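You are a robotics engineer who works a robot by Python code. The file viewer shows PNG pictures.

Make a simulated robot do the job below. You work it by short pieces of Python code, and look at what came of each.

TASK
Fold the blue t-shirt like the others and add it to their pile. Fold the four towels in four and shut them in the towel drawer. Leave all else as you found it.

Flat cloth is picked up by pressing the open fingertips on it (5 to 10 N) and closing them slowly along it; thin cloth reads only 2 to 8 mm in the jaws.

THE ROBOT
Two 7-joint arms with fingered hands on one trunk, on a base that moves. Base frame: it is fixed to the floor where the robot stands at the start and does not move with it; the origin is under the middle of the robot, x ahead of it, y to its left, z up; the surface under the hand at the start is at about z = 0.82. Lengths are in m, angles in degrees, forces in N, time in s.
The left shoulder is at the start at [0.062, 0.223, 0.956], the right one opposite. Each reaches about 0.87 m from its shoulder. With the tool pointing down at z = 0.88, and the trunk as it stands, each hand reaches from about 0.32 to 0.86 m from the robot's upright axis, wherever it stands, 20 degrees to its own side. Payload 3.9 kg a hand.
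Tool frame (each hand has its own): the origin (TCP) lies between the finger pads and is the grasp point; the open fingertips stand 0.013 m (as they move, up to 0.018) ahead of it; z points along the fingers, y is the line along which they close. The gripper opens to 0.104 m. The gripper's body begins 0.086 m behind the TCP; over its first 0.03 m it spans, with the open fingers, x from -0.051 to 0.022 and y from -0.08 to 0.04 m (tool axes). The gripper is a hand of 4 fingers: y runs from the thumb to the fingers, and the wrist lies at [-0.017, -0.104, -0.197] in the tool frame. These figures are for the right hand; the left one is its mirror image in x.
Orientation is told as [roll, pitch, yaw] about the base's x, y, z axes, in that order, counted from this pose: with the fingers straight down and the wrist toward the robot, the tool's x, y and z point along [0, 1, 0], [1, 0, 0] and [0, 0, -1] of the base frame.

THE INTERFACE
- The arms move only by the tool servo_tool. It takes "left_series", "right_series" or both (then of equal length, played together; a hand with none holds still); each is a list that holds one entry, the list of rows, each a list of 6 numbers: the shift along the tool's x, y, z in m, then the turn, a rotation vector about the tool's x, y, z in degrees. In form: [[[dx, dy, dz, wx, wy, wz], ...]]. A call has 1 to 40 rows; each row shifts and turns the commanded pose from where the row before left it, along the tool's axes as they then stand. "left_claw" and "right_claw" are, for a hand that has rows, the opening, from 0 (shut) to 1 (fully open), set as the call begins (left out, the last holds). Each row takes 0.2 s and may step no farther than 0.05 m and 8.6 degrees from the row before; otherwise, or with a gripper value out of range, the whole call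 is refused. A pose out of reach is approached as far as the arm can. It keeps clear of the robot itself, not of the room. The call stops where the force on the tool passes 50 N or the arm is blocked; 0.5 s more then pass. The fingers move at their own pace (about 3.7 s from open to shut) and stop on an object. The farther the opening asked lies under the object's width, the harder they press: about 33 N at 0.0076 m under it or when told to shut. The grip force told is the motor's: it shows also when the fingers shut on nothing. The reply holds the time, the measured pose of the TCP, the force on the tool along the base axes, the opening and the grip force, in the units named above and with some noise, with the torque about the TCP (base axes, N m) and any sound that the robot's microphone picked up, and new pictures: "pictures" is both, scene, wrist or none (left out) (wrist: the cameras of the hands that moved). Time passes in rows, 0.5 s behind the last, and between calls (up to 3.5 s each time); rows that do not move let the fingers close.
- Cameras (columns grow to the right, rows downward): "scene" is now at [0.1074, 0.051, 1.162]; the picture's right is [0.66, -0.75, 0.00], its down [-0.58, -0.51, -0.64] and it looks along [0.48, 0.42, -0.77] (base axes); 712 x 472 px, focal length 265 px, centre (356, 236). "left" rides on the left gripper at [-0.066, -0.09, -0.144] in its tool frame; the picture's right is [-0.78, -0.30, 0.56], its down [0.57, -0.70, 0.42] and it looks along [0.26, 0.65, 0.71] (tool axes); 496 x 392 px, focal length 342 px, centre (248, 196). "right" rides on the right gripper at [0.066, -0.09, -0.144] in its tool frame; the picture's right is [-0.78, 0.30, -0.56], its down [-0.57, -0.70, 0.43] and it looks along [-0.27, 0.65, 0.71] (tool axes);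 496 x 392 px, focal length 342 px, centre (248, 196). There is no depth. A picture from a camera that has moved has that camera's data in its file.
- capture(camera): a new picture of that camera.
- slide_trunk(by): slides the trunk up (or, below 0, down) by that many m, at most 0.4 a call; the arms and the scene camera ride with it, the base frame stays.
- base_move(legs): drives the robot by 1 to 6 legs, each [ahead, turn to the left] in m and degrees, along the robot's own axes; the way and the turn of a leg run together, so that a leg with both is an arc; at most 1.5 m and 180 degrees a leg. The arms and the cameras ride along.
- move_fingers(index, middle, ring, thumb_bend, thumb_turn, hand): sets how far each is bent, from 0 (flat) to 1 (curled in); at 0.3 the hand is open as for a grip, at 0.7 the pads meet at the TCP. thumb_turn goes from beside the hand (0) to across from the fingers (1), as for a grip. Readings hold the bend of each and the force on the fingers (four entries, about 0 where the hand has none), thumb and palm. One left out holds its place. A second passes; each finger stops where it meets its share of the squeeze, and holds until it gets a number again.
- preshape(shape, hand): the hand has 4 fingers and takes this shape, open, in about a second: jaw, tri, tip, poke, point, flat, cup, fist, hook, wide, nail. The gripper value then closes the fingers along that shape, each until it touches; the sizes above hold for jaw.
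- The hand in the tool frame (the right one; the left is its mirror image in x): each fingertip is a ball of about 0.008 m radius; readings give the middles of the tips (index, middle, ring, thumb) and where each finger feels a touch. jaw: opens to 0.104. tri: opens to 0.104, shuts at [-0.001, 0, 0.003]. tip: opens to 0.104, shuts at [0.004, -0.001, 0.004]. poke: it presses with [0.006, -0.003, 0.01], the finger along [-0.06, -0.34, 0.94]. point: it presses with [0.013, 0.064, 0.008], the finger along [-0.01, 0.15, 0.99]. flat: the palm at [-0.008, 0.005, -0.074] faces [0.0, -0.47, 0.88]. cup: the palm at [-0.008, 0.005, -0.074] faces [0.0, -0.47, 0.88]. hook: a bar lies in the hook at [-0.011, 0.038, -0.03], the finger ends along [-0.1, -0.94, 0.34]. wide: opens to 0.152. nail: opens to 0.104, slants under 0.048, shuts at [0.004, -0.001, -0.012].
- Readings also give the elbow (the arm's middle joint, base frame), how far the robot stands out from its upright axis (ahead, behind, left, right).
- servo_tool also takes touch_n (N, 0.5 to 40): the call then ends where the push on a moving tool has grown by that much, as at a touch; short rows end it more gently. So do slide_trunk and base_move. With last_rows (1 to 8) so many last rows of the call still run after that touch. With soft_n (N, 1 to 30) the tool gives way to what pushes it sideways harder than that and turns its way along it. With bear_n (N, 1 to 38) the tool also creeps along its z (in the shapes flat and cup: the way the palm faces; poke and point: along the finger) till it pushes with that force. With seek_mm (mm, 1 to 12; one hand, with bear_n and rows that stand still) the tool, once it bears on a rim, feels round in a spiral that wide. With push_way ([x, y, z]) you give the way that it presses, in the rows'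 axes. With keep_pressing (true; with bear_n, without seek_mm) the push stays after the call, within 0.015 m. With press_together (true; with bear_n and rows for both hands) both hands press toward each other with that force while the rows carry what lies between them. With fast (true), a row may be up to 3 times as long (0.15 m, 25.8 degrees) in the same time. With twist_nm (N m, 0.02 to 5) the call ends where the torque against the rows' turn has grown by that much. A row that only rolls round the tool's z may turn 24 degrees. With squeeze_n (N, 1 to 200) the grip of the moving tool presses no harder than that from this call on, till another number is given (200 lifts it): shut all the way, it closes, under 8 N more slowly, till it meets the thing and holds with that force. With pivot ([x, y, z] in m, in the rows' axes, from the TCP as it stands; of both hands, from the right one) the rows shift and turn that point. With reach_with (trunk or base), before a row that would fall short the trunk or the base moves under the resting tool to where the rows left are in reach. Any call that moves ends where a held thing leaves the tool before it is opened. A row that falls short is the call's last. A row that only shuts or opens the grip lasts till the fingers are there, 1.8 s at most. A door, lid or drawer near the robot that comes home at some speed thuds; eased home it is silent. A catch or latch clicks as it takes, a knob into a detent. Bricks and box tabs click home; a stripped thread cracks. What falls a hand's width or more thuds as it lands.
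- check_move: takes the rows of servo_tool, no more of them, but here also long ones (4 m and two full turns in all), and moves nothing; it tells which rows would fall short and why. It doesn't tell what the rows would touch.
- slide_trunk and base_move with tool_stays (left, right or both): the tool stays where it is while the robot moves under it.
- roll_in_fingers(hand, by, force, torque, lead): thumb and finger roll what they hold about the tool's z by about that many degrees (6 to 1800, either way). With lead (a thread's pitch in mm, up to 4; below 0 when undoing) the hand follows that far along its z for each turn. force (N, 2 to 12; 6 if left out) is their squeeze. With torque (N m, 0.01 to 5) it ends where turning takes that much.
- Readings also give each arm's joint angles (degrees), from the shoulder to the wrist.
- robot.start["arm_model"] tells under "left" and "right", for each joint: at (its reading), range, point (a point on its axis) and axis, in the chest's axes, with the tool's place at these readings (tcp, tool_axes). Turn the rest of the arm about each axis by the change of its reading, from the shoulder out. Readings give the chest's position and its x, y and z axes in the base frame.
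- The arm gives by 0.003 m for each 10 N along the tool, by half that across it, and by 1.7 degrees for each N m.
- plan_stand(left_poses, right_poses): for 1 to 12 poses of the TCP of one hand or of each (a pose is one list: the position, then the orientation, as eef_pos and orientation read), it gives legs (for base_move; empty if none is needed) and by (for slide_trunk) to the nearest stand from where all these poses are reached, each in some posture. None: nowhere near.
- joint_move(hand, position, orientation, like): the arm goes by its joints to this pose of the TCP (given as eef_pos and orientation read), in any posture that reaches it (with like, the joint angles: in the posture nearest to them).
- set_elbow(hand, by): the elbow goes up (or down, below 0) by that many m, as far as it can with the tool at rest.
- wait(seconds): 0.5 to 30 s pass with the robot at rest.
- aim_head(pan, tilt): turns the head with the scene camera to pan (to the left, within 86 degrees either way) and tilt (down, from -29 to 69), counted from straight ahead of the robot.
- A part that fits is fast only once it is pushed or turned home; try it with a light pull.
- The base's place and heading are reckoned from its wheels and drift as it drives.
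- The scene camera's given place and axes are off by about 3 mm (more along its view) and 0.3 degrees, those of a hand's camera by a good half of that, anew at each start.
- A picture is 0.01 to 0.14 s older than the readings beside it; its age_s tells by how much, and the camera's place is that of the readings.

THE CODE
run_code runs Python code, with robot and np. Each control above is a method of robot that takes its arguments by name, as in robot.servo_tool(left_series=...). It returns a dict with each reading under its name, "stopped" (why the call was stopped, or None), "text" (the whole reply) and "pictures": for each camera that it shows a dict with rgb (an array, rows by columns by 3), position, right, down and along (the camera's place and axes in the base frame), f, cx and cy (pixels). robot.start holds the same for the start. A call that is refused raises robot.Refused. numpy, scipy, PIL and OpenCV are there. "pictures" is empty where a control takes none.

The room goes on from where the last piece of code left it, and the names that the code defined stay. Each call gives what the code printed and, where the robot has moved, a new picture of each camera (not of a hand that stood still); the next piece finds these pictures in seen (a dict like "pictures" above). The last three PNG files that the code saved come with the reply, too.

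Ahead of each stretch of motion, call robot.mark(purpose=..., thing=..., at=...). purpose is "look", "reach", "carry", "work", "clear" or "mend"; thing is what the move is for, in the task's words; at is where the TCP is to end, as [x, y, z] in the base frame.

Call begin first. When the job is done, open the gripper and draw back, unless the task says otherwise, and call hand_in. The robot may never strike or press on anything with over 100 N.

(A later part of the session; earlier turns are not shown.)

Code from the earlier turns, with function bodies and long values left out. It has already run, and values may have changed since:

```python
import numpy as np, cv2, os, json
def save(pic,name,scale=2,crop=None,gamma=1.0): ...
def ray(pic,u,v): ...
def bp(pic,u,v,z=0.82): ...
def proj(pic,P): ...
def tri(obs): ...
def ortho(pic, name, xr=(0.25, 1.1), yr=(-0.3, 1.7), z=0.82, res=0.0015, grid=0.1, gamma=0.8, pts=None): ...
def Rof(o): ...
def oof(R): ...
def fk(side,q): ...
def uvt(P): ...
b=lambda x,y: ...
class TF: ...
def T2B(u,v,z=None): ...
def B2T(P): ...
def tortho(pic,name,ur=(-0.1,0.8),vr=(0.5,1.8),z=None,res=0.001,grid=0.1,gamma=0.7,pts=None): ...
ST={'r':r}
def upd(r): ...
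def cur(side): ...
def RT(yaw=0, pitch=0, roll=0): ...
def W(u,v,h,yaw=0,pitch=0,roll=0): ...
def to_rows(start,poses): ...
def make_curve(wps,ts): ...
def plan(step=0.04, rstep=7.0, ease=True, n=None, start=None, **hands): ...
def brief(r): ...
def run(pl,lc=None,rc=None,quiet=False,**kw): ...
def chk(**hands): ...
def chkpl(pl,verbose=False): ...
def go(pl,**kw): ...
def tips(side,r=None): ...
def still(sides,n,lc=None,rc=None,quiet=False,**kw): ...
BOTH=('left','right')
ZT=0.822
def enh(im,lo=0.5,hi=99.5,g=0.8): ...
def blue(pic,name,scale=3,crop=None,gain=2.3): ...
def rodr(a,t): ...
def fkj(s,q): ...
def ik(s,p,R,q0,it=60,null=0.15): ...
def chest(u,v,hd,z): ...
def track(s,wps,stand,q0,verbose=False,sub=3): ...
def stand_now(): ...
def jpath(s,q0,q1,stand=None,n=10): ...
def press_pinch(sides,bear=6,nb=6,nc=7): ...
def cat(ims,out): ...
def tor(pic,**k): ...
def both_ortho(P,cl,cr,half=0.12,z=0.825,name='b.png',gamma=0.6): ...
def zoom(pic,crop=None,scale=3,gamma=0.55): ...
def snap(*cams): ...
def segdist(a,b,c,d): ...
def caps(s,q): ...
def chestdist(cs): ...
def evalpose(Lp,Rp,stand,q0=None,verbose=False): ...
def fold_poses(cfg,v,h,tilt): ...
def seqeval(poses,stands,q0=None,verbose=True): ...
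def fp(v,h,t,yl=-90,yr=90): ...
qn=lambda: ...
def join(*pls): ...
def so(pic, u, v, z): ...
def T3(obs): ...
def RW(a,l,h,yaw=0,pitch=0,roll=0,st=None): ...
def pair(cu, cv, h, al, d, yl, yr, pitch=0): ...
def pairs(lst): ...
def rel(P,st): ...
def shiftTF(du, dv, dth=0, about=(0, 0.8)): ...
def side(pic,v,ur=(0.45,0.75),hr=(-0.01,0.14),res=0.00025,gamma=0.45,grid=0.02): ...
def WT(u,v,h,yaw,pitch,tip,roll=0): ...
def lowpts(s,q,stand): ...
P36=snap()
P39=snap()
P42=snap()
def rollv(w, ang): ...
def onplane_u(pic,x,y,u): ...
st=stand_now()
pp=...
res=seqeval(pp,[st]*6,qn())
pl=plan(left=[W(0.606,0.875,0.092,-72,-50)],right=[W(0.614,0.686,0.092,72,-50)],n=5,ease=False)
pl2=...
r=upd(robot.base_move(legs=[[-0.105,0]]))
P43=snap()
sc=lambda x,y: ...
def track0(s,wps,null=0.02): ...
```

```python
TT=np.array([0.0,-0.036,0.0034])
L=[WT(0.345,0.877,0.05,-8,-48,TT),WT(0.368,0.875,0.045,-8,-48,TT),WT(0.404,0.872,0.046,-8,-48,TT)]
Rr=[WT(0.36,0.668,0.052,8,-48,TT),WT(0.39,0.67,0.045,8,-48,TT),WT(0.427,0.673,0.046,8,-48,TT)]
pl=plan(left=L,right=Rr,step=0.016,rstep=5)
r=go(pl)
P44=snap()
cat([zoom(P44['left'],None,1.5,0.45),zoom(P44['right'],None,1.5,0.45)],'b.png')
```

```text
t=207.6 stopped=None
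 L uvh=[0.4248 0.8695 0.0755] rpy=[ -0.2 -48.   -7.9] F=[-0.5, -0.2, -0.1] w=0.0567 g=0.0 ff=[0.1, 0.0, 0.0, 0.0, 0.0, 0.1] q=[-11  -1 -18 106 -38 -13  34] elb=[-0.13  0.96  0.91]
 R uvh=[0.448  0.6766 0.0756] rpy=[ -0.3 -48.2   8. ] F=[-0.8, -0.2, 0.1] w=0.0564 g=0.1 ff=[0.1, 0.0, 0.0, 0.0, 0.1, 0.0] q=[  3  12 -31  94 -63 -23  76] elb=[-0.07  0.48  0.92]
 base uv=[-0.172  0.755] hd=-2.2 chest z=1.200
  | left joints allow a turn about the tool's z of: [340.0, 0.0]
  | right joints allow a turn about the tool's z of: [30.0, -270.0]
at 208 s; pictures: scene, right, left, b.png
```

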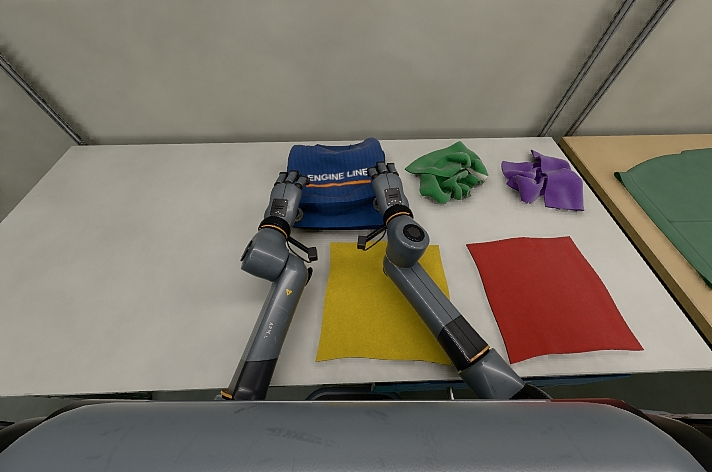

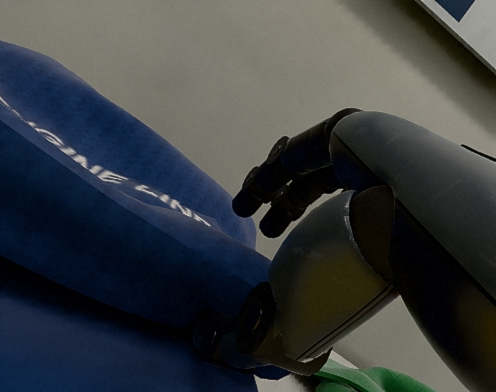

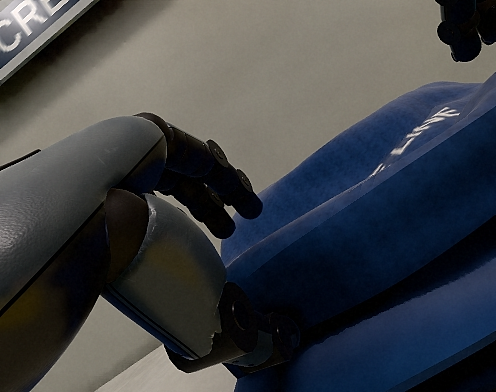

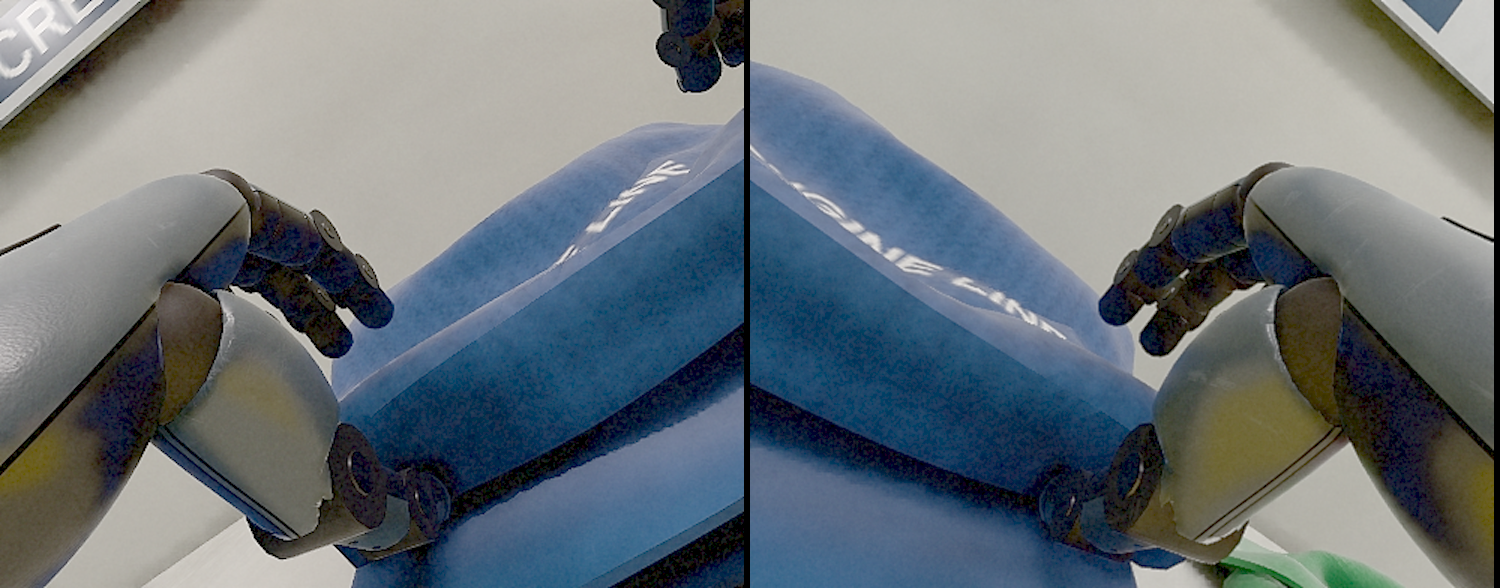

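```python
import inspect
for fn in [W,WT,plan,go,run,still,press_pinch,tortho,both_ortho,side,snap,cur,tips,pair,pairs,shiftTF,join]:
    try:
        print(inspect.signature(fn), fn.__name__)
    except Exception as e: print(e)
print(TF, ZT)
print(cur('left'),cur('right'))
print(tips('left'),tips('right'))
print(stand_now())
P45=snap('scene','left','right')
from PIL import Image
cat([P45['scene']['rgb']],'s.png')
cat([P45['left']['rgb'],P45['right']['rgb']],'h.png')
```

```text
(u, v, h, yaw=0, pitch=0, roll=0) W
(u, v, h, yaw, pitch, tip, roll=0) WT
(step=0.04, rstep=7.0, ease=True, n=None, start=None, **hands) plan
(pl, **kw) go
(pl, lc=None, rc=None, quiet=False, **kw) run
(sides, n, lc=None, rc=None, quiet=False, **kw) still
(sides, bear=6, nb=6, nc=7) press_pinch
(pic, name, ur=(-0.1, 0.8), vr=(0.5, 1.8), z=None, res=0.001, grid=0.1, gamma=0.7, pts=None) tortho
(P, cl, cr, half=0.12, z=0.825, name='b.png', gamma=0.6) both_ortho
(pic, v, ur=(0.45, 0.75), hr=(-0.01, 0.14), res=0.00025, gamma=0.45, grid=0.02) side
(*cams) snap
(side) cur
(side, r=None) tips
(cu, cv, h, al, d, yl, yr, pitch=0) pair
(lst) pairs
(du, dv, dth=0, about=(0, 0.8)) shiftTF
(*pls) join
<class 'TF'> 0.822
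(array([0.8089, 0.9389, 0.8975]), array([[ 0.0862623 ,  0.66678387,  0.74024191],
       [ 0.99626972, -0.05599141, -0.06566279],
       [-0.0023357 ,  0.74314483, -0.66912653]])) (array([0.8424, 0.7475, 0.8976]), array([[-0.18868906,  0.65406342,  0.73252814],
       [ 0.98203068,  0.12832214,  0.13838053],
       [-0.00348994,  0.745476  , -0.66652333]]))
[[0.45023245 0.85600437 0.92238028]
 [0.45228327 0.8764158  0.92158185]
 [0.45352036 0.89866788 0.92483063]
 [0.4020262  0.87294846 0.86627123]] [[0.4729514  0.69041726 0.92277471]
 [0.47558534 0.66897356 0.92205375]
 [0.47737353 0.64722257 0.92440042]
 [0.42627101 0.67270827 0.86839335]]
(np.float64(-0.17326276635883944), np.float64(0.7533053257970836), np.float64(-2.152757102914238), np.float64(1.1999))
at 208 s; pictures: s.png, h.png
```

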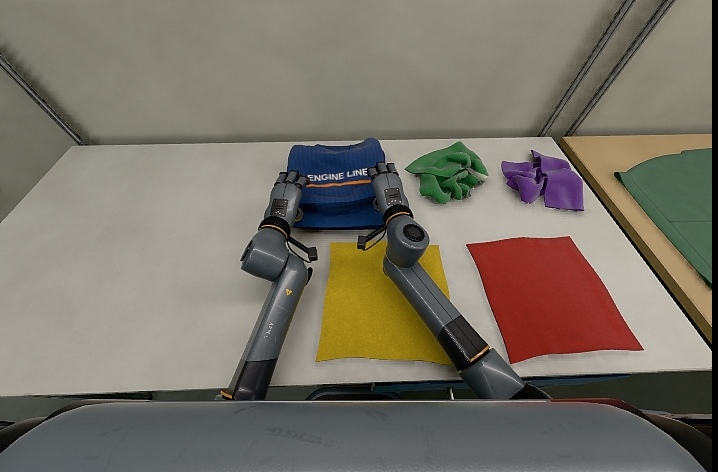

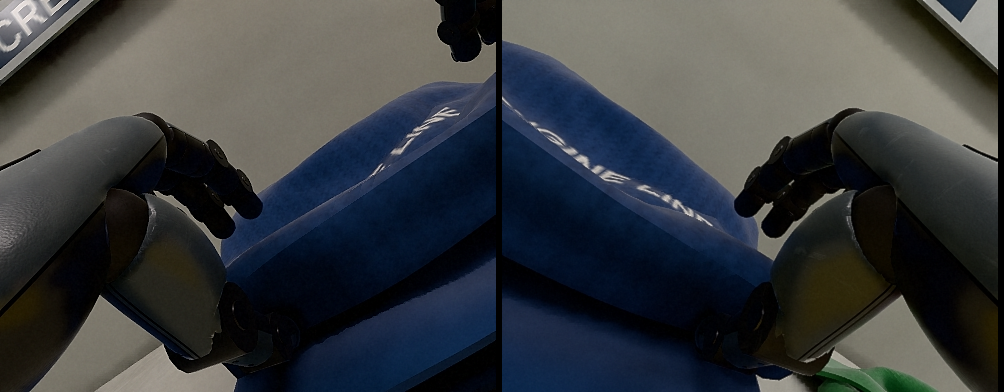

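```python
tl=tips('left')[3]; tr=tips('right')[3]
print(tl,tr)
Lp=WT(tl[0]+0.002,tl[1],0.052,-8,-48,[0,-0.012,0.003]); Rp=WT(tr[0]+0.002,tr[1],0.052,8,-48,[0,-0.012,0.003])
print(B2T(Lp[0]),B2T(Rp[0]))
robot.mark(purpose='mend',thing='blue t-shirt',at=list(map(float,Lp[0])))
pl=plan(left=[Lp],right=[Rp],n=10,ease=False)
print(type(pl), {k:np.array(v).shape for k,v in pl.items()} if isinstance(pl,dict) else None)
```

```text
[0.4020262  0.87294846 0.86627123] [0.42627101 0.67270827 0.86839335]
[0.40976989 0.87214124 0.88492513] [0.43401469 0.67351549 0.88492513]
Traceback (most recent call last):
  File "code82", line 7, in <module>
    print(type(pl), {k:np.array(v).shape for k,v in pl.items()} if isinstance(pl,dict) else None)
                       ~~~~~~~~^^^
ValueError: setting an array element with a sequence. The requested array has an inhomogeneous shape after 3 dimensions. The detected shape was (10, 2, 3) + inhomogeneous part.
at 208 s; pictures: none, as the robot has not moved
```

```python
pl={k:list(v)+[v[-1]]*3 for k,v in pl.items()}
r=go(pl,lc=0,rc=0)
print(tips('left'),tips('right'))
print(r['text'][:1800])
P46=snap('scene','left','right')
cat([P46['left']['rgb'],P46['right']['rgb']],'h.png')
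```

```text
t=210.7 stopped=None
 L uvh=[0.4091 0.8715 0.0641] rpy=[ -0.2 -48.2  -8. ] F=[-0.1, -0.5, 2.7] w=0.0000 g=33.0 ff=[0.0, 0.0, 0.0, 0.0, 0.0, 0.0] q=[-15  -2 -18 106 -43 -10  38] elb=[-0.14  0.96  0.91]
 R uvh=[0.4337 0.6723 0.0635] rpy=[  0.3 -48.    7.9] F=[-0.2, 0.0, 2.0] w=0.0000 g=33.0 ff=[0.0, 0.0, 0.0, 0.1, 0.1, 0.0] q=[  0  12 -30  95 -67 -20  79] elb=[-0.09  0.48  0.91]
 base uv=[-0.172  0.755] hd=-2.2 chest z=1.199
  | left joints allow a turn about the tool's z of: [340.0, 0.0]
  | right joints allow a turn about the tool's z of: [30.0, -290.0]
[[0.4141165  0.86306302 0.8855433 ]
 [0.41812411 0.88128366 0.88706553]
 [0.4161614  0.90075811 0.88852975]
 [0.40224384 0.87250023 0.87254181]] [[0.44075754 0.67984524 0.88672515]
 [0.44320158 0.66271785 0.886947  ]
 [0.4396459  0.64260824 0.8869696 ]
 [0.42562951 0.66944495 0.87096454]]
clock: 210.7
left_eef_pos: [0.7931, 0.94, 0.8861]
left_orientation: [-0.2, -48.2, -4.9]
left_ft_force: [-0.1, -0.5, 2.7]
left_mean force: [0.0, -0.27, 1.69]
left_wrist_torque: [-0.07, -0.14, -0.02]
left_gripper_width: 0.0
left_grasp_force: 33.0
left_shape: jaw
left_bend: [0.68, 0.7, 0.71, 0.7, 1.0]
left_finger forces: [0.0, 0.0, 0.0, 0.0, 0.0, 0.0]
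left_fingertips: [[-0.0076, 0.0037, 0.005], [0.011, 0.0058, 0.005], [0.03, 0.0038, 0.0005], [0.0001, -0.0147, 0.0039]]
left_joint angles: [-14.9, -1.7, -17.6, 106.3, -42.8, -9.9, 37.7]
left_elbow: [0.2372, 0.996, 0.913]
right_eef_pos: [0.8283, 0.7424, 0.8855]
right_orientation: [0.3, -48.0, 11.0]
right_ft_force: [-0.2, 0.0, 2.0]
right_mean force: [-0.49, -0.15, 2.02]
right_wrist_torque: [0.0, -0.04, 0.03]
right_gripper_width: 0.0
right_grasp_force: 33.0
right_shape: jaw
right_bend: [0.7, 0.7, 0.71, 0.67, 1.0]
right_finger forces: [0.0, 0.0, 0.0, 0.1, 0.1, 0.0]
right_fingertips: [[0.0065, 0.0063, 0.0052], [-0.0108, 0.0065, 0.005], [-0.0302, 0.0023, 0.0002], [-0.0017, -0.0164, 0.0035]]
right_joint angles: [0.0, 12.2, -29.8, 95.3, -67.0, -20.5, 78.8]
right_elbow: [0.3189, 0.5231, 0.913]
left joints allow a turn about the tool's z of: [340.0, 0.0]
right joints allow a turn about the tool's z of: [30.0, -290.0]
trunk travel left (down, up): [-0.652, 0.288]
robot x, y, heading: [0.2192, 0.7926, 0.9]
stands out: [0.64, 0.24, 0.28, 0.34]
chest position: [0.2174, 0.7906, 1.1989]
chest axes: [[0.9998, 0.0177, 0.0005], [-0.0177, 0.9998, 0.0002], [-0.0005, -0.0002, 1.0]]
head pan, tilt: [0.0, 55.0]
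at 211 s; pictures: scene, right, left, h.png
```

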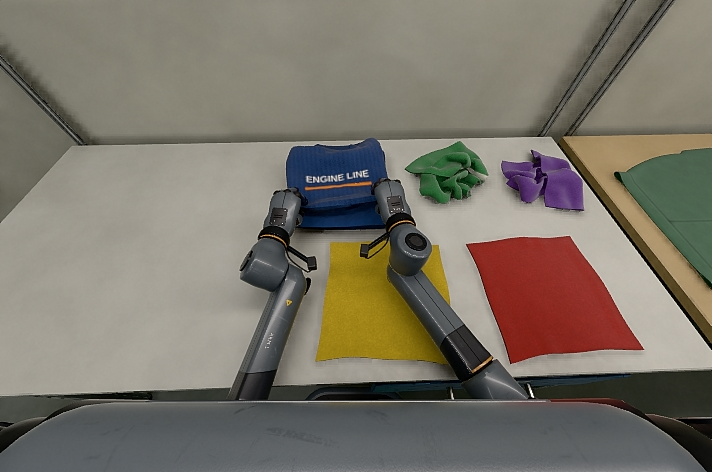

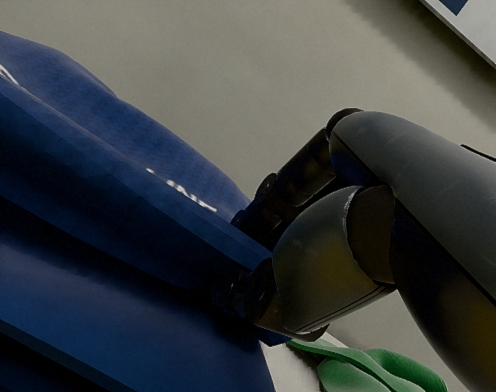

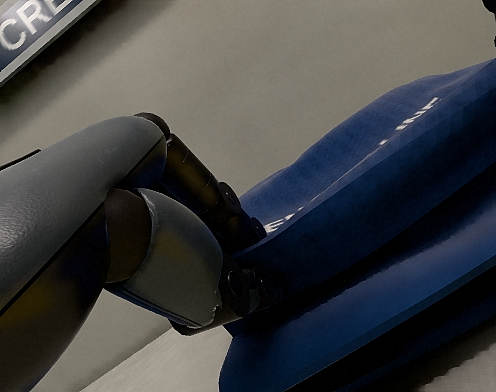

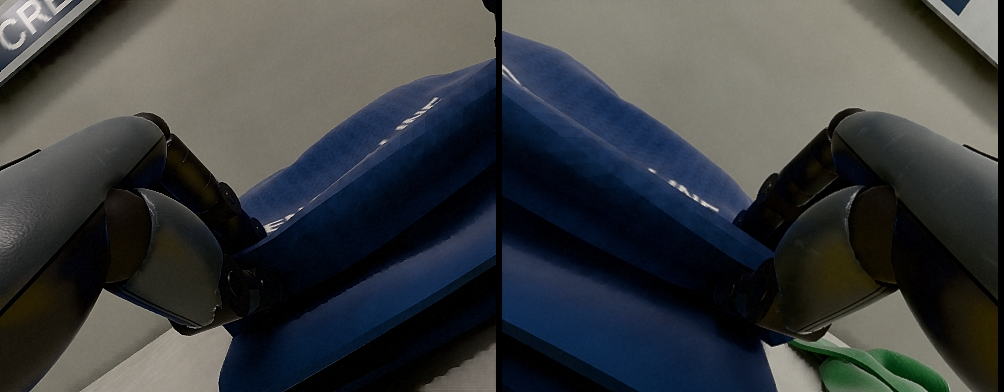

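```python
Ls=[W(0.50,0.870,0.17,-8,-45),W(0.60,0.870,0.30,-8,-40),W(0.655,0.870,0.41,-8,-35)]
Rs=[W(0.515,0.672,0.17,8,-45),W(0.605,0.672,0.30,8,-40),W(0.655,0.672,0.41,8,-35)]
pl=plan(left=Ls,right=Rs,step=0.025)
print(len(pl['left'])); print(chkpl(pl))
```

```text
20
True
at 211 s; pictures: scene
```

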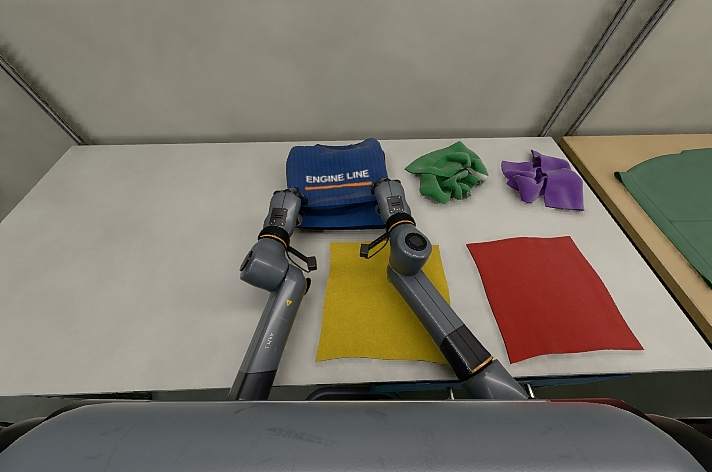

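```python
robot.mark(purpose='mend',thing='blue t-shirt',at=list(map(float,Ls[-1][0])))
r=go(pl)
print(tips('left'),tips('right'))
P47=snap('scene','left','right')
cat([zoom(P47['scene'],(220,20,480,260),3,0.6)],'z.png')
```

```text
t=215.5 stopped=None
 L uvh=[0.6565 0.8693 0.407 ] rpy=[  0.2 -34.6  -7.8] F=[-0.3, -0.8, -0.6] w=0.0000 g=32.6 ff=[0.0, 0.1, 0.0, 0.0, 0.0, 0.0] q=[ 65  24 -19  73  16 -60  27] elb=[0.2  1.01 1.13]
 R uvh=[0.6572 0.6731 0.4083] rpy=[  0.  -34.9   8. ] F=[-0.7, 0.5, -0.3] w=0.0000 g=33.1 ff=[0.1, 0.0, 0.0, 0.0, 0.0, 0.0] q=[ 73  22 -31  66  18 -55  35] elb=[0.19 0.5  1.16]
 base uv=[-0.172  0.755] hd=-2.2 chest z=1.199
  | left joints allow a turn about the tool's z of: [70.0, -60.0]
  | right joints allow a turn about the tool's z of: [60.0, -60.0]
[[0.66324589 0.86151699 1.22799367]
 [0.66549948 0.87917357 1.22820944]
 [0.66131259 0.89809657 1.2287661 ]
 [0.64708028 0.87057629 1.21758731]] [[0.66439443 0.68063833 1.22963973]
 [0.6651559  0.66307195 1.22893793]
 [0.66008335 0.6437718  1.2295238 ]
 [0.64614515 0.66977666 1.21804628]]
at 216 s; pictures: scene, right, left, z.png
```

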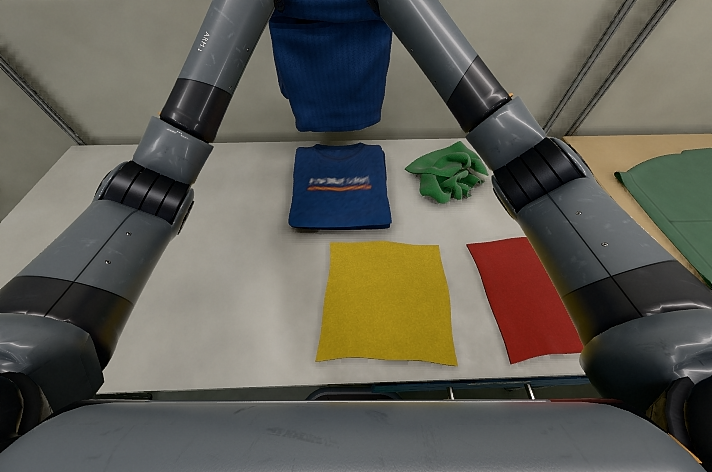

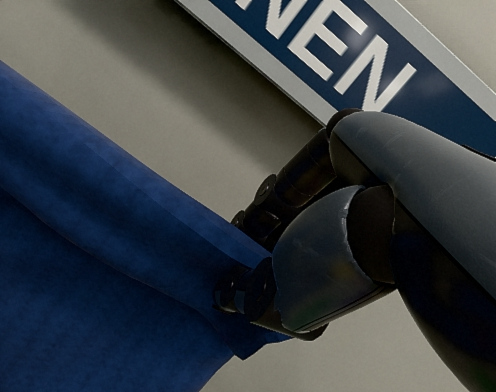

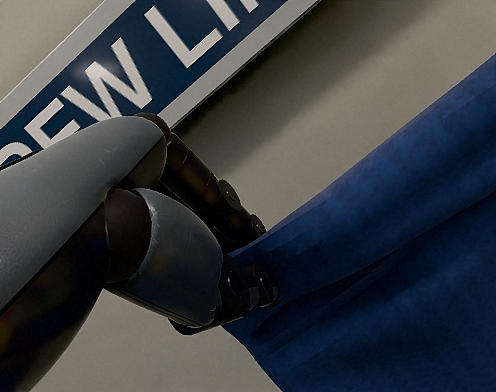

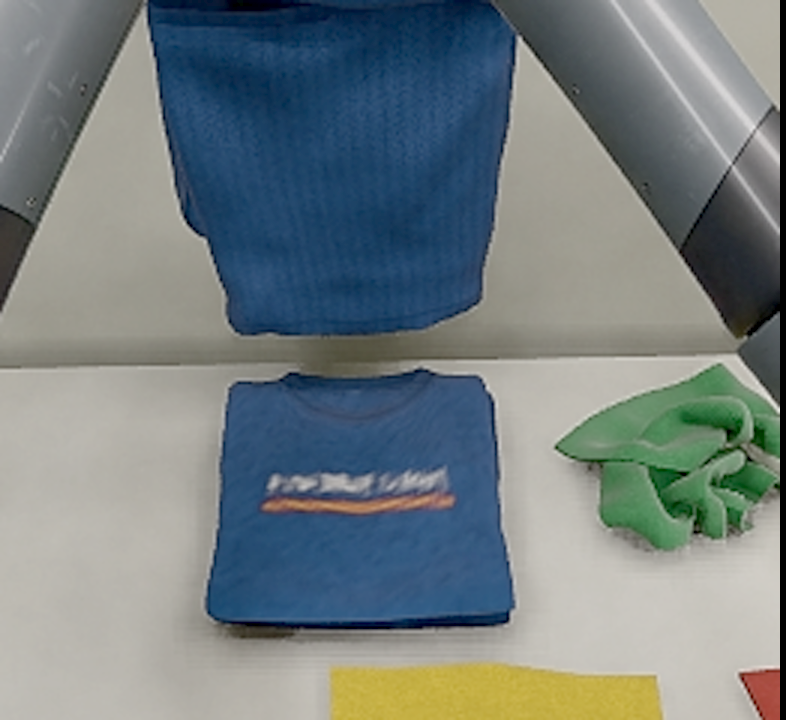

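```python
import cv2
def front(pic,u,vr=(0.55,1.0),hr=(0,0.45),res=0.0006,gamma=0.5,grid=0.05):
    vs=np.arange(vr[1],vr[0],-res); hs=np.arange(hr[1],hr[0],-res)
    V,H=np.meshgrid(vs,hs)
    o=np.array(T2B(0,0,0)); eu=np.array(T2B(1,0,0))-o; ev=np.array(T2B(0,1,0))-o
    P=o+u*eu+V[...,None]*ev; P[...,2]=H+ZT
    d=P-np.array(pic['position'])
    z=d@np.array(pic['along']); x=(d@np.array(pic['right']))/z*pic['f']+pic['cx']; y=(d@np.array(pic['down']))/z*pic['f']+pic['cy']
    x[z<0]=-5
    im=cv2.remap(np.array(pic['rgb']),x.astype(np.float32),y.astype(np.float32),cv2.INTER_CUBIC)
    im=(255*(im/255.)**gamma).astype(np.uint8).copy()
    for g in np.arange(np.ceil(vr[0]/grid)*grid,vr[1],grid):
        X=int((vr[1]-g)/res); cv2.line(im,(X,0),(X,im.shape[0]),(255,255,0),1); cv2.putText(im,'%.2f'%g,(X+2,12),0,0.4,(255,255,0),1)
    for g in np.arange(np.ceil(hr[0]/grid)*grid,hr[1],grid):
        Y=int((hr[1]-g)/res); cv2.line(im,(0,Y),(im.shape[1],Y),(255,255,0),1); cv2.putText(im,'%.2f'%g,(2,Y-2),0,0.4,(255,255,0),1)
    return im
P47=snap('scene','left','right')
cat([front(P47['scene'],0.665)],'f.png')
cat([zoom(P47['left'],(0,0,496,392),1.5,0.5),zoom(P47['right'],(0,0,496,392),1.5,0.5)],'h.png')
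print(B2T(P47['scene']['position']))
```

```text
[-0.05042533  0.74885725  1.401     ]
at 216 s; pictures: f.png, h.png
```

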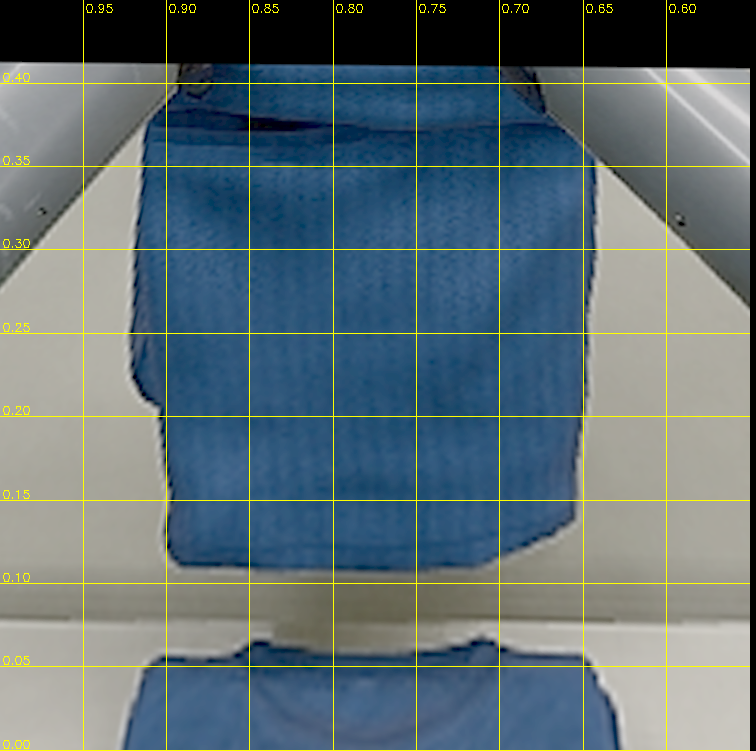

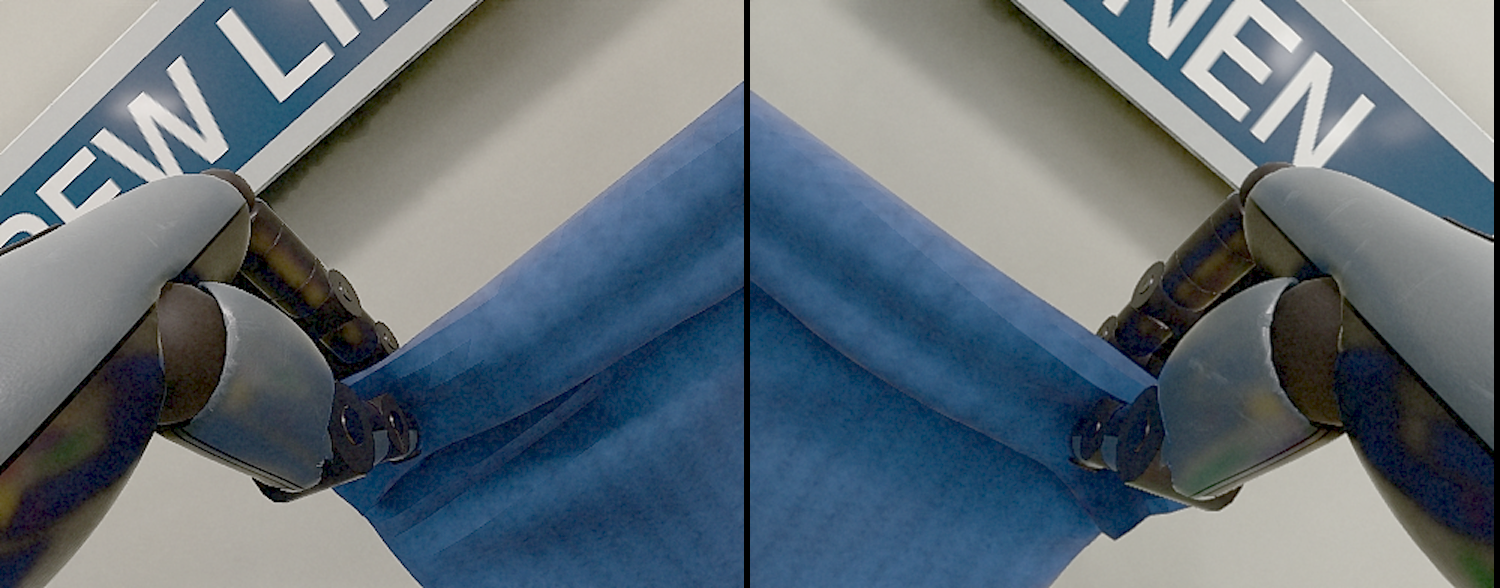

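```python
way=[(0.695,0.375,-35),(0.705,0.335,-36),(0.655,0.285,-38),(0.52,0.18,-44),(0.43,0.105,-48),(0.390,0.068,-50)]
Ls=[W(u,0.870,h,-8,p) for u,h,p in way]; Rs=[W(u,0.672,h,8,p) for u,h,p in way]
pl=plan(left=Ls,right=Rs,step=0.02)
print(len(pl['left'])); print(chkpl(pl))
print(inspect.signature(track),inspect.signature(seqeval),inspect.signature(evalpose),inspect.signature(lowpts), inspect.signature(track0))
```

```text
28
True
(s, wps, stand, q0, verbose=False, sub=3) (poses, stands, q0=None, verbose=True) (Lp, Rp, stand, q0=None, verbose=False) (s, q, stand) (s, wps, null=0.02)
at 216 s; pictures: scene
```

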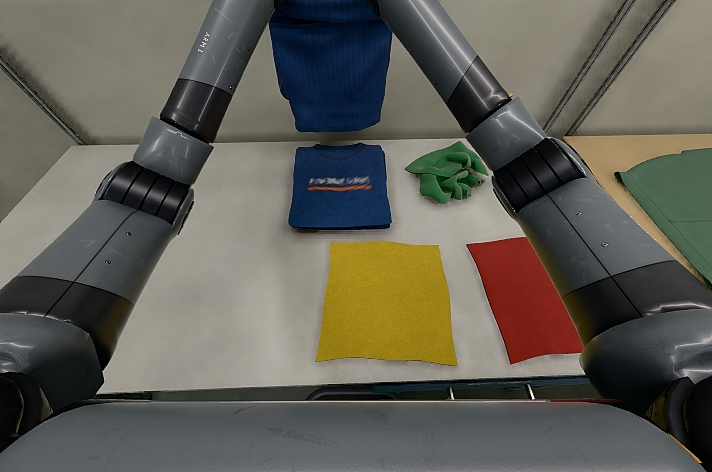

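```python
robot.mark(purpose='carry',thing='blue t-shirt',at=list(map(float,Ls[-1][0])))
r=go(pl)
print(tips('left'),tips('right'))
P48=snap('scene','left','right')
cat([zoom(P48['scene'],(240,100,440,260),4,0.6)],'z.png')
cat([tor(P48['scene'],(0.25,0.8),(0.55,1.0),z=0.875,res=0.0008,grid=0.05)],'o.png')
```

```text
t=222.3 stopped=None
 L uvh=[0.391  0.8714 0.0679] rpy=[  0.  -50.   -8.1] F=[0.7, -0.3, -0.2] w=0.0000 g=32.5 ff=[0.1, 0.0, 0.0, 0.1, 0.1, 0.0] q=[-18   1 -16 106 -69  -5  66] elb=[-0.16  0.97  0.92]
 R uvh=[0.389  0.6717 0.0689] rpy=[  0.4 -49.9   7.7] F=[0.6, -0.5, 0.8] w=0.0000 g=32.7 ff=[0.0, 0.0, 0.0, 0.0, 0.0, 0.1] q=[ -8  13 -30 102 -77 -20  85] elb=[-0.13  0.48  0.91]
 base uv=[-0.172  0.755] hd=-2.2 chest z=1.199
  | left joints allow a turn about the tool's z of: [340.0, 0.0]
  | right joints allow a turn about the tool's z of: [40.0, -230.0]
[[0.39771131 0.86360813 0.89100056]
 [0.40005312 0.88125408 0.89112912]
 [0.39610747 0.90019356 0.8898454 ]
 [0.38580246 0.87226171 0.87737027]] [[0.3960383  0.67930148 0.89239887]
 [0.39765396 0.66236511 0.89140452]
 [0.39267193 0.64197084 0.89029406]
 [0.38188413 0.66999824 0.87650394]]
Traceback (most recent call last):
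  File "code88", line 6, in <module>
    cat([tor(P48['scene'],(0.25,0.8),(0.55,1.0),z=0.875,res=0.0008,grid=0.05)],'o.png')
         ~~~^^^^^^^^^^^^^^^^^^^^^^^^^^^^^^^^^^^^^^^^^^^^^^^^^^^^^^^^^^^^^^^^^
TypeError: tor() takes 1 positional argument but 3 were given
at 222 s; pictures: scene, right, left, z.png
```

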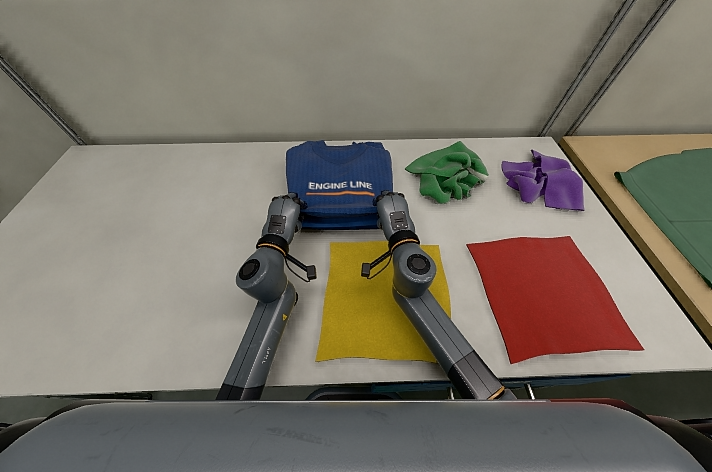

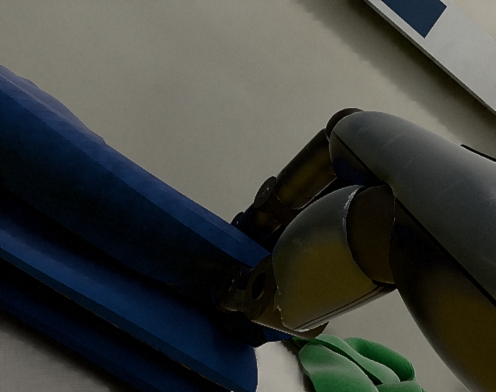

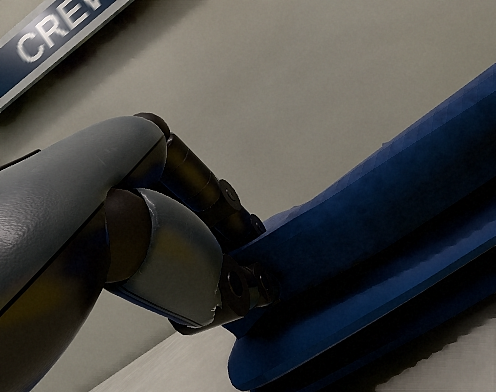

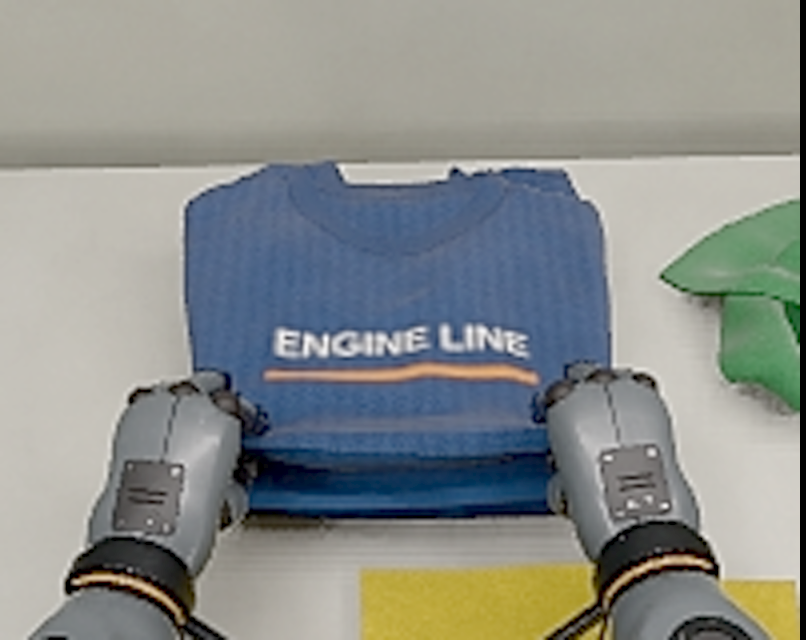

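```python
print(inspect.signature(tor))
a=tor(P48['scene'],ur=(0.25,0.8),vr=(0.55,1.0),z=0.875,res=0.0008,grid=0.05)
b=tor(P47['scene'],ur=(0.25,0.8),vr=(0.55,1.0),z=0.858,res=0.0008,grid=0.05)
cat([a,b],'o.png')
```

```text
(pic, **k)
at 222 s; pictures: o.png
```

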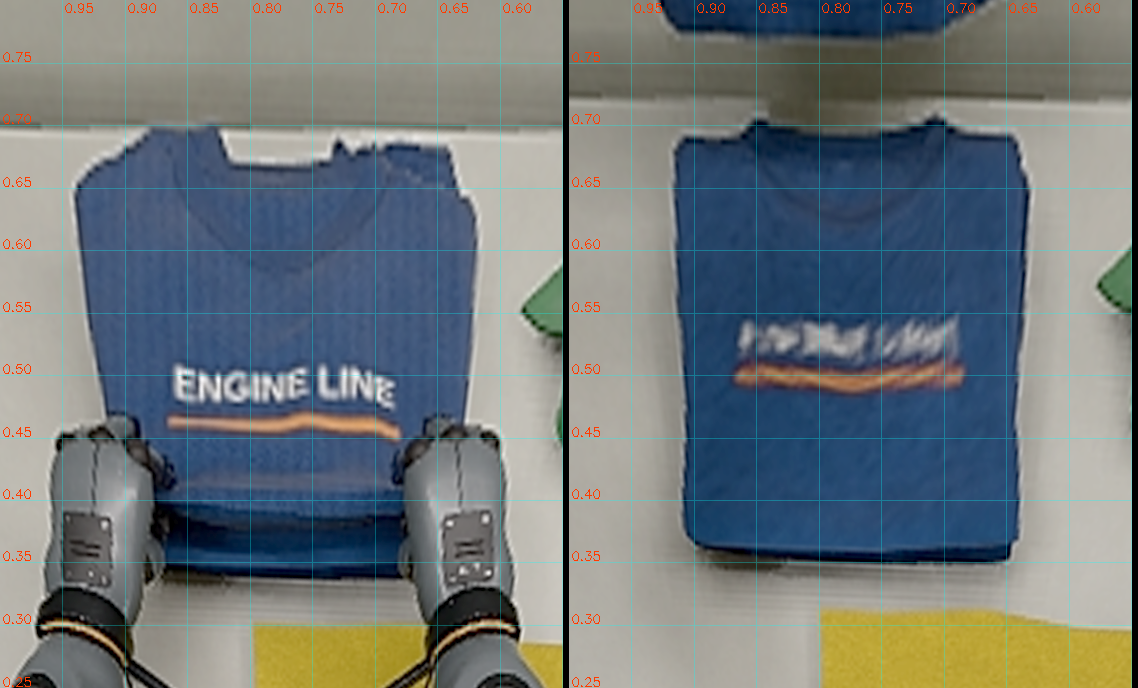

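```python
way1=[(0.388,0.074,-50)]
pl1=plan(left=[W(u,0.871,h,-8,p) for u,h,p in way1],right=[W(u,0.671,h,8,p) for u,h,p in way1],n=6,ease=False)
way=[(0.345,0.072,-50),(0.31,0.085,-48),(0.29,0.12,-42)]
Ls=[W(u,0.873,h,-8,p) for u,h,p in way]; Rs=[W(u,0.669,h,8,p) for u,h,p in way]
pl2=plan(left=Ls,right=Rs,step=0.015,start={'left':pl1['left'][-1],'right':pl1['right'][-1]})
pl=join(pl1,pl2)
print(len(pl['left']),chkpl(pl))
```

```text
17 True
at 222 s; pictures: scene
```

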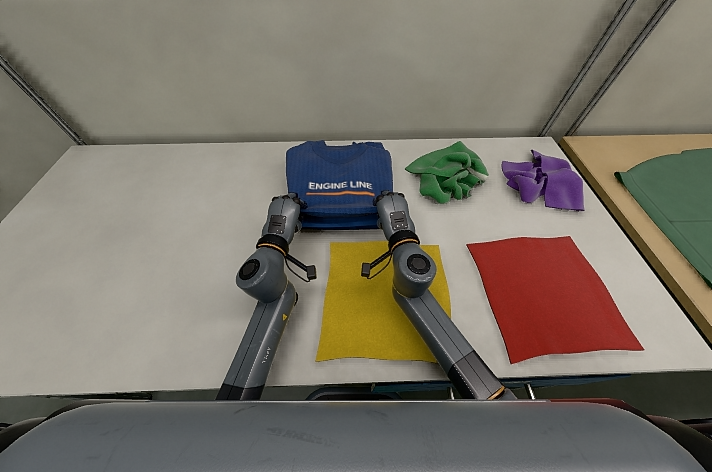

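```python
robot.mark(purpose='clear',thing='blue t-shirt',at=list(map(float,Ls[-1][0])))
r=go(pl,lc=0.48,rc=0.48)
P49=snap('scene','left','right')
cat([zoom(P49['scene'],(240,100,440,260),4,0.6)],'z.png')
a=tor(P49['scene'],ur=(0.25,0.8),vr=(0.55,1.0),z=0.872,res=0.0008,grid=0.05)
cat([a,b],'o.png')
cat([zoom(P49['left'],(0,0,496,392),1.5,0.5),zoom(P49['right'],(0,0,496,392),1.5,0.5)],'h.png')
```

```text
t=226.3 stopped=None
 L uvh=[0.2907 0.8736 0.1193] rpy=[  0.2 -42.2  -8.5] F=[0.3, 0.0, -0.6] w=0.0513 g=0.0 ff=[0.1, 0.1, 0.0, 0.0, 0.0, 0.0] q=[-27  26 -32 134 -50 -32  58] elb=[-0.21  1.08  0.95]
 R uvh=[0.2898 0.6694 0.1193] rpy=[ -0.6 -41.8   8.4] F=[-0.4, -0.3, 0.0] w=0.0504 g=0.0 ff=[0.0, 0.0, 0.1, 0.0, 0.1, 0.1] q=[-19  22 -42 130 -52 -38  56] elb=[-0.19  0.44  0.93]
 base uv=[-0.172  0.755] hd=-2.2 chest z=1.200
  | left joints allow a turn about the tool's z of: [80.0, -40.0]
  | right joints allow a turn about the tool's z of: [40.0, -290.0]
at 226 s; pictures: scene, right, left, z.png, o.png, h.png
```

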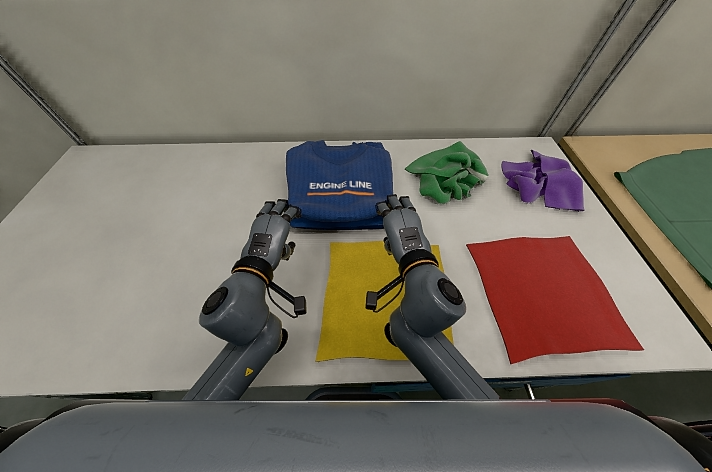

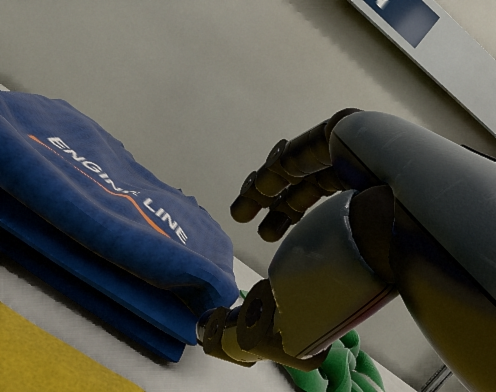

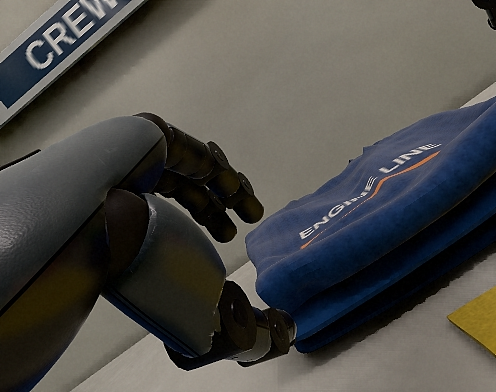

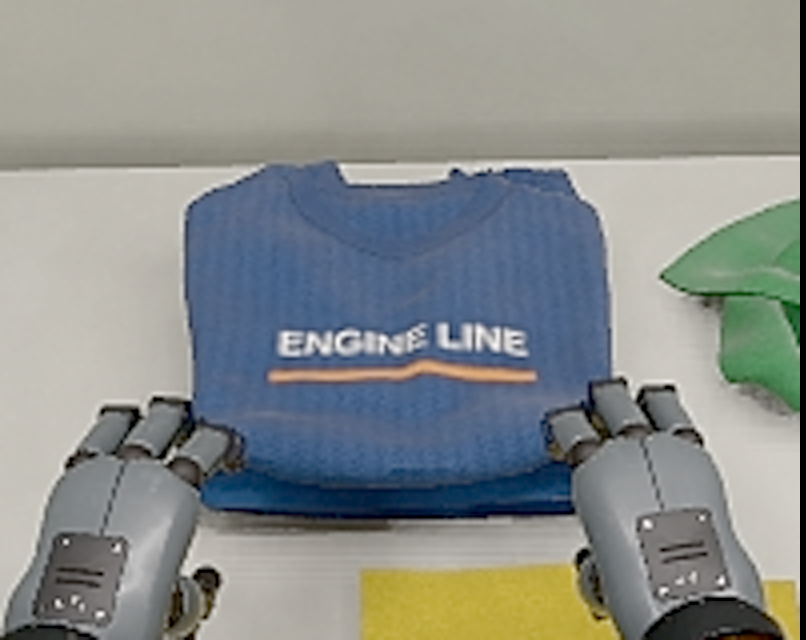

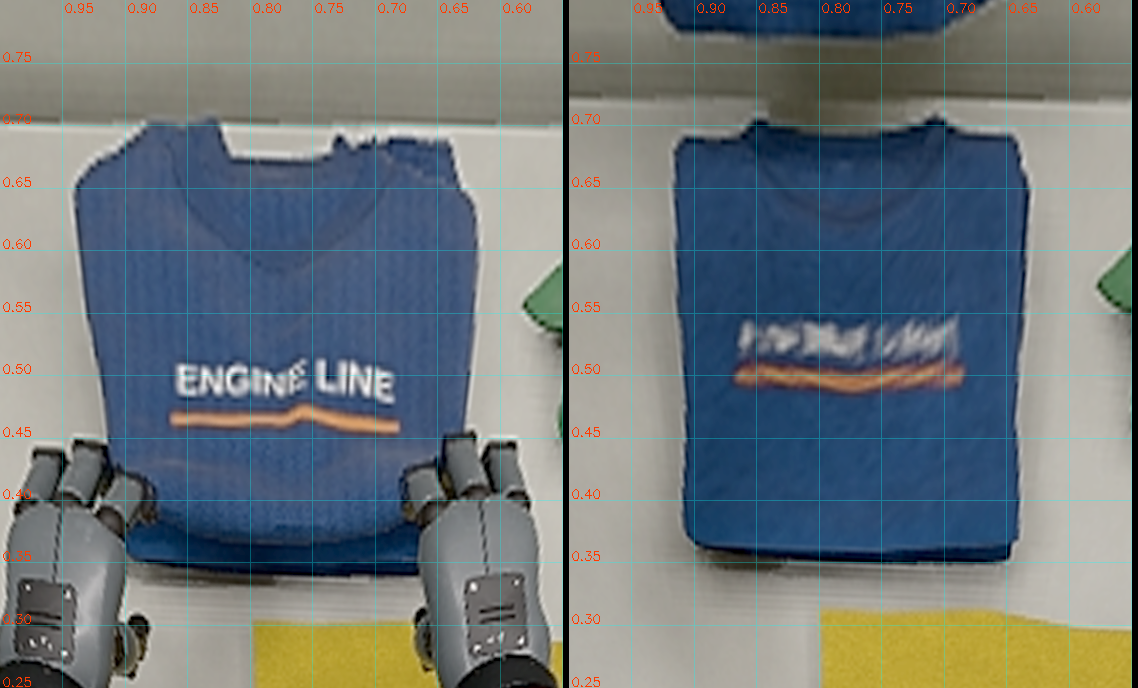

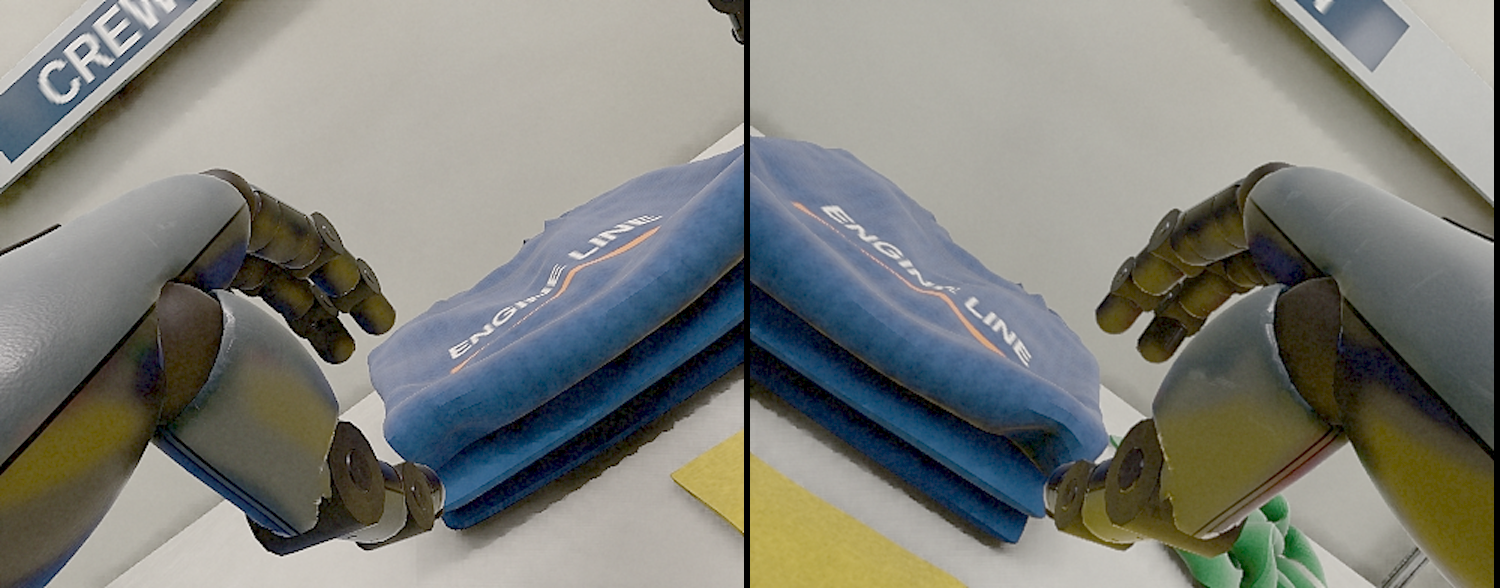

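```python
imgs=[snap('scene')['scene'] for i in range(6)]
def avgpic(L):
    p=dict(L[0]); p['rgb']=np.mean([np.array(x['rgb'],float) for x in L],0).astype(np.uint8); return p
S49=avgpic(imgs)
cat([zoom(S49,(395,130,595,225),7,0.7)],'z.png')
cat([tor(S49,ur=(-0.08,0.8),vr=(-0.05,0.95),z=0.826,res=0.001,grid=0.1)],'o.png')
am=robot.start['arm_model']; print(am['right'])
print(ST['r']['chest position'] if 'chest position' in ST['r'] else ST['r'].keys())
```

```text
{'at': [86.59, 37.22, -50.45, 100.07, -120.3, 102.59, -109.56], 'range': [[-66.0, 170.0], [-23.0, 147.0], [-147.0, 147.0], [2.0, 144.0], [-164.0, 164.0], [-115.0, 115.0], [-172.0, 172.0]], 'point': [[0.0699, -0.1537, 0.0001], [0.0904, -0.2175, 0.0185], [0.1717, -0.2473, 0.0227], [0.3706, -0.2908, 0.0437], [0.4141, -0.1958, 0.0867], [0.3984, 0.0383, 0.1364], [0.4312, 0.038, 0.0923]], 'axis': [[0.0, -0.9554, 0.2954], [-0.0593, -0.2948, -0.9537], [0.9378, -0.3438, 0.048], [-0.1721, -0.3404, 0.9244], [0.1328, 0.9218, 0.3642], [-0.756, 0.3318, -0.5642], [0.5966, -0.0053, -0.8025]], 'slides': [False, False, False, False, False, False, False], 'tcp': [0.5015, 0.0538, -0.0609], 'tool_axes': [[0.0006, 1.0, -0.0062], [1.0, -0.0006, -0.0065], [-0.0065, -0.0062, -1.0]]}
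[0.218, 0.7909, 1.1996]
at 226 s; pictures: z.png, o.png
```

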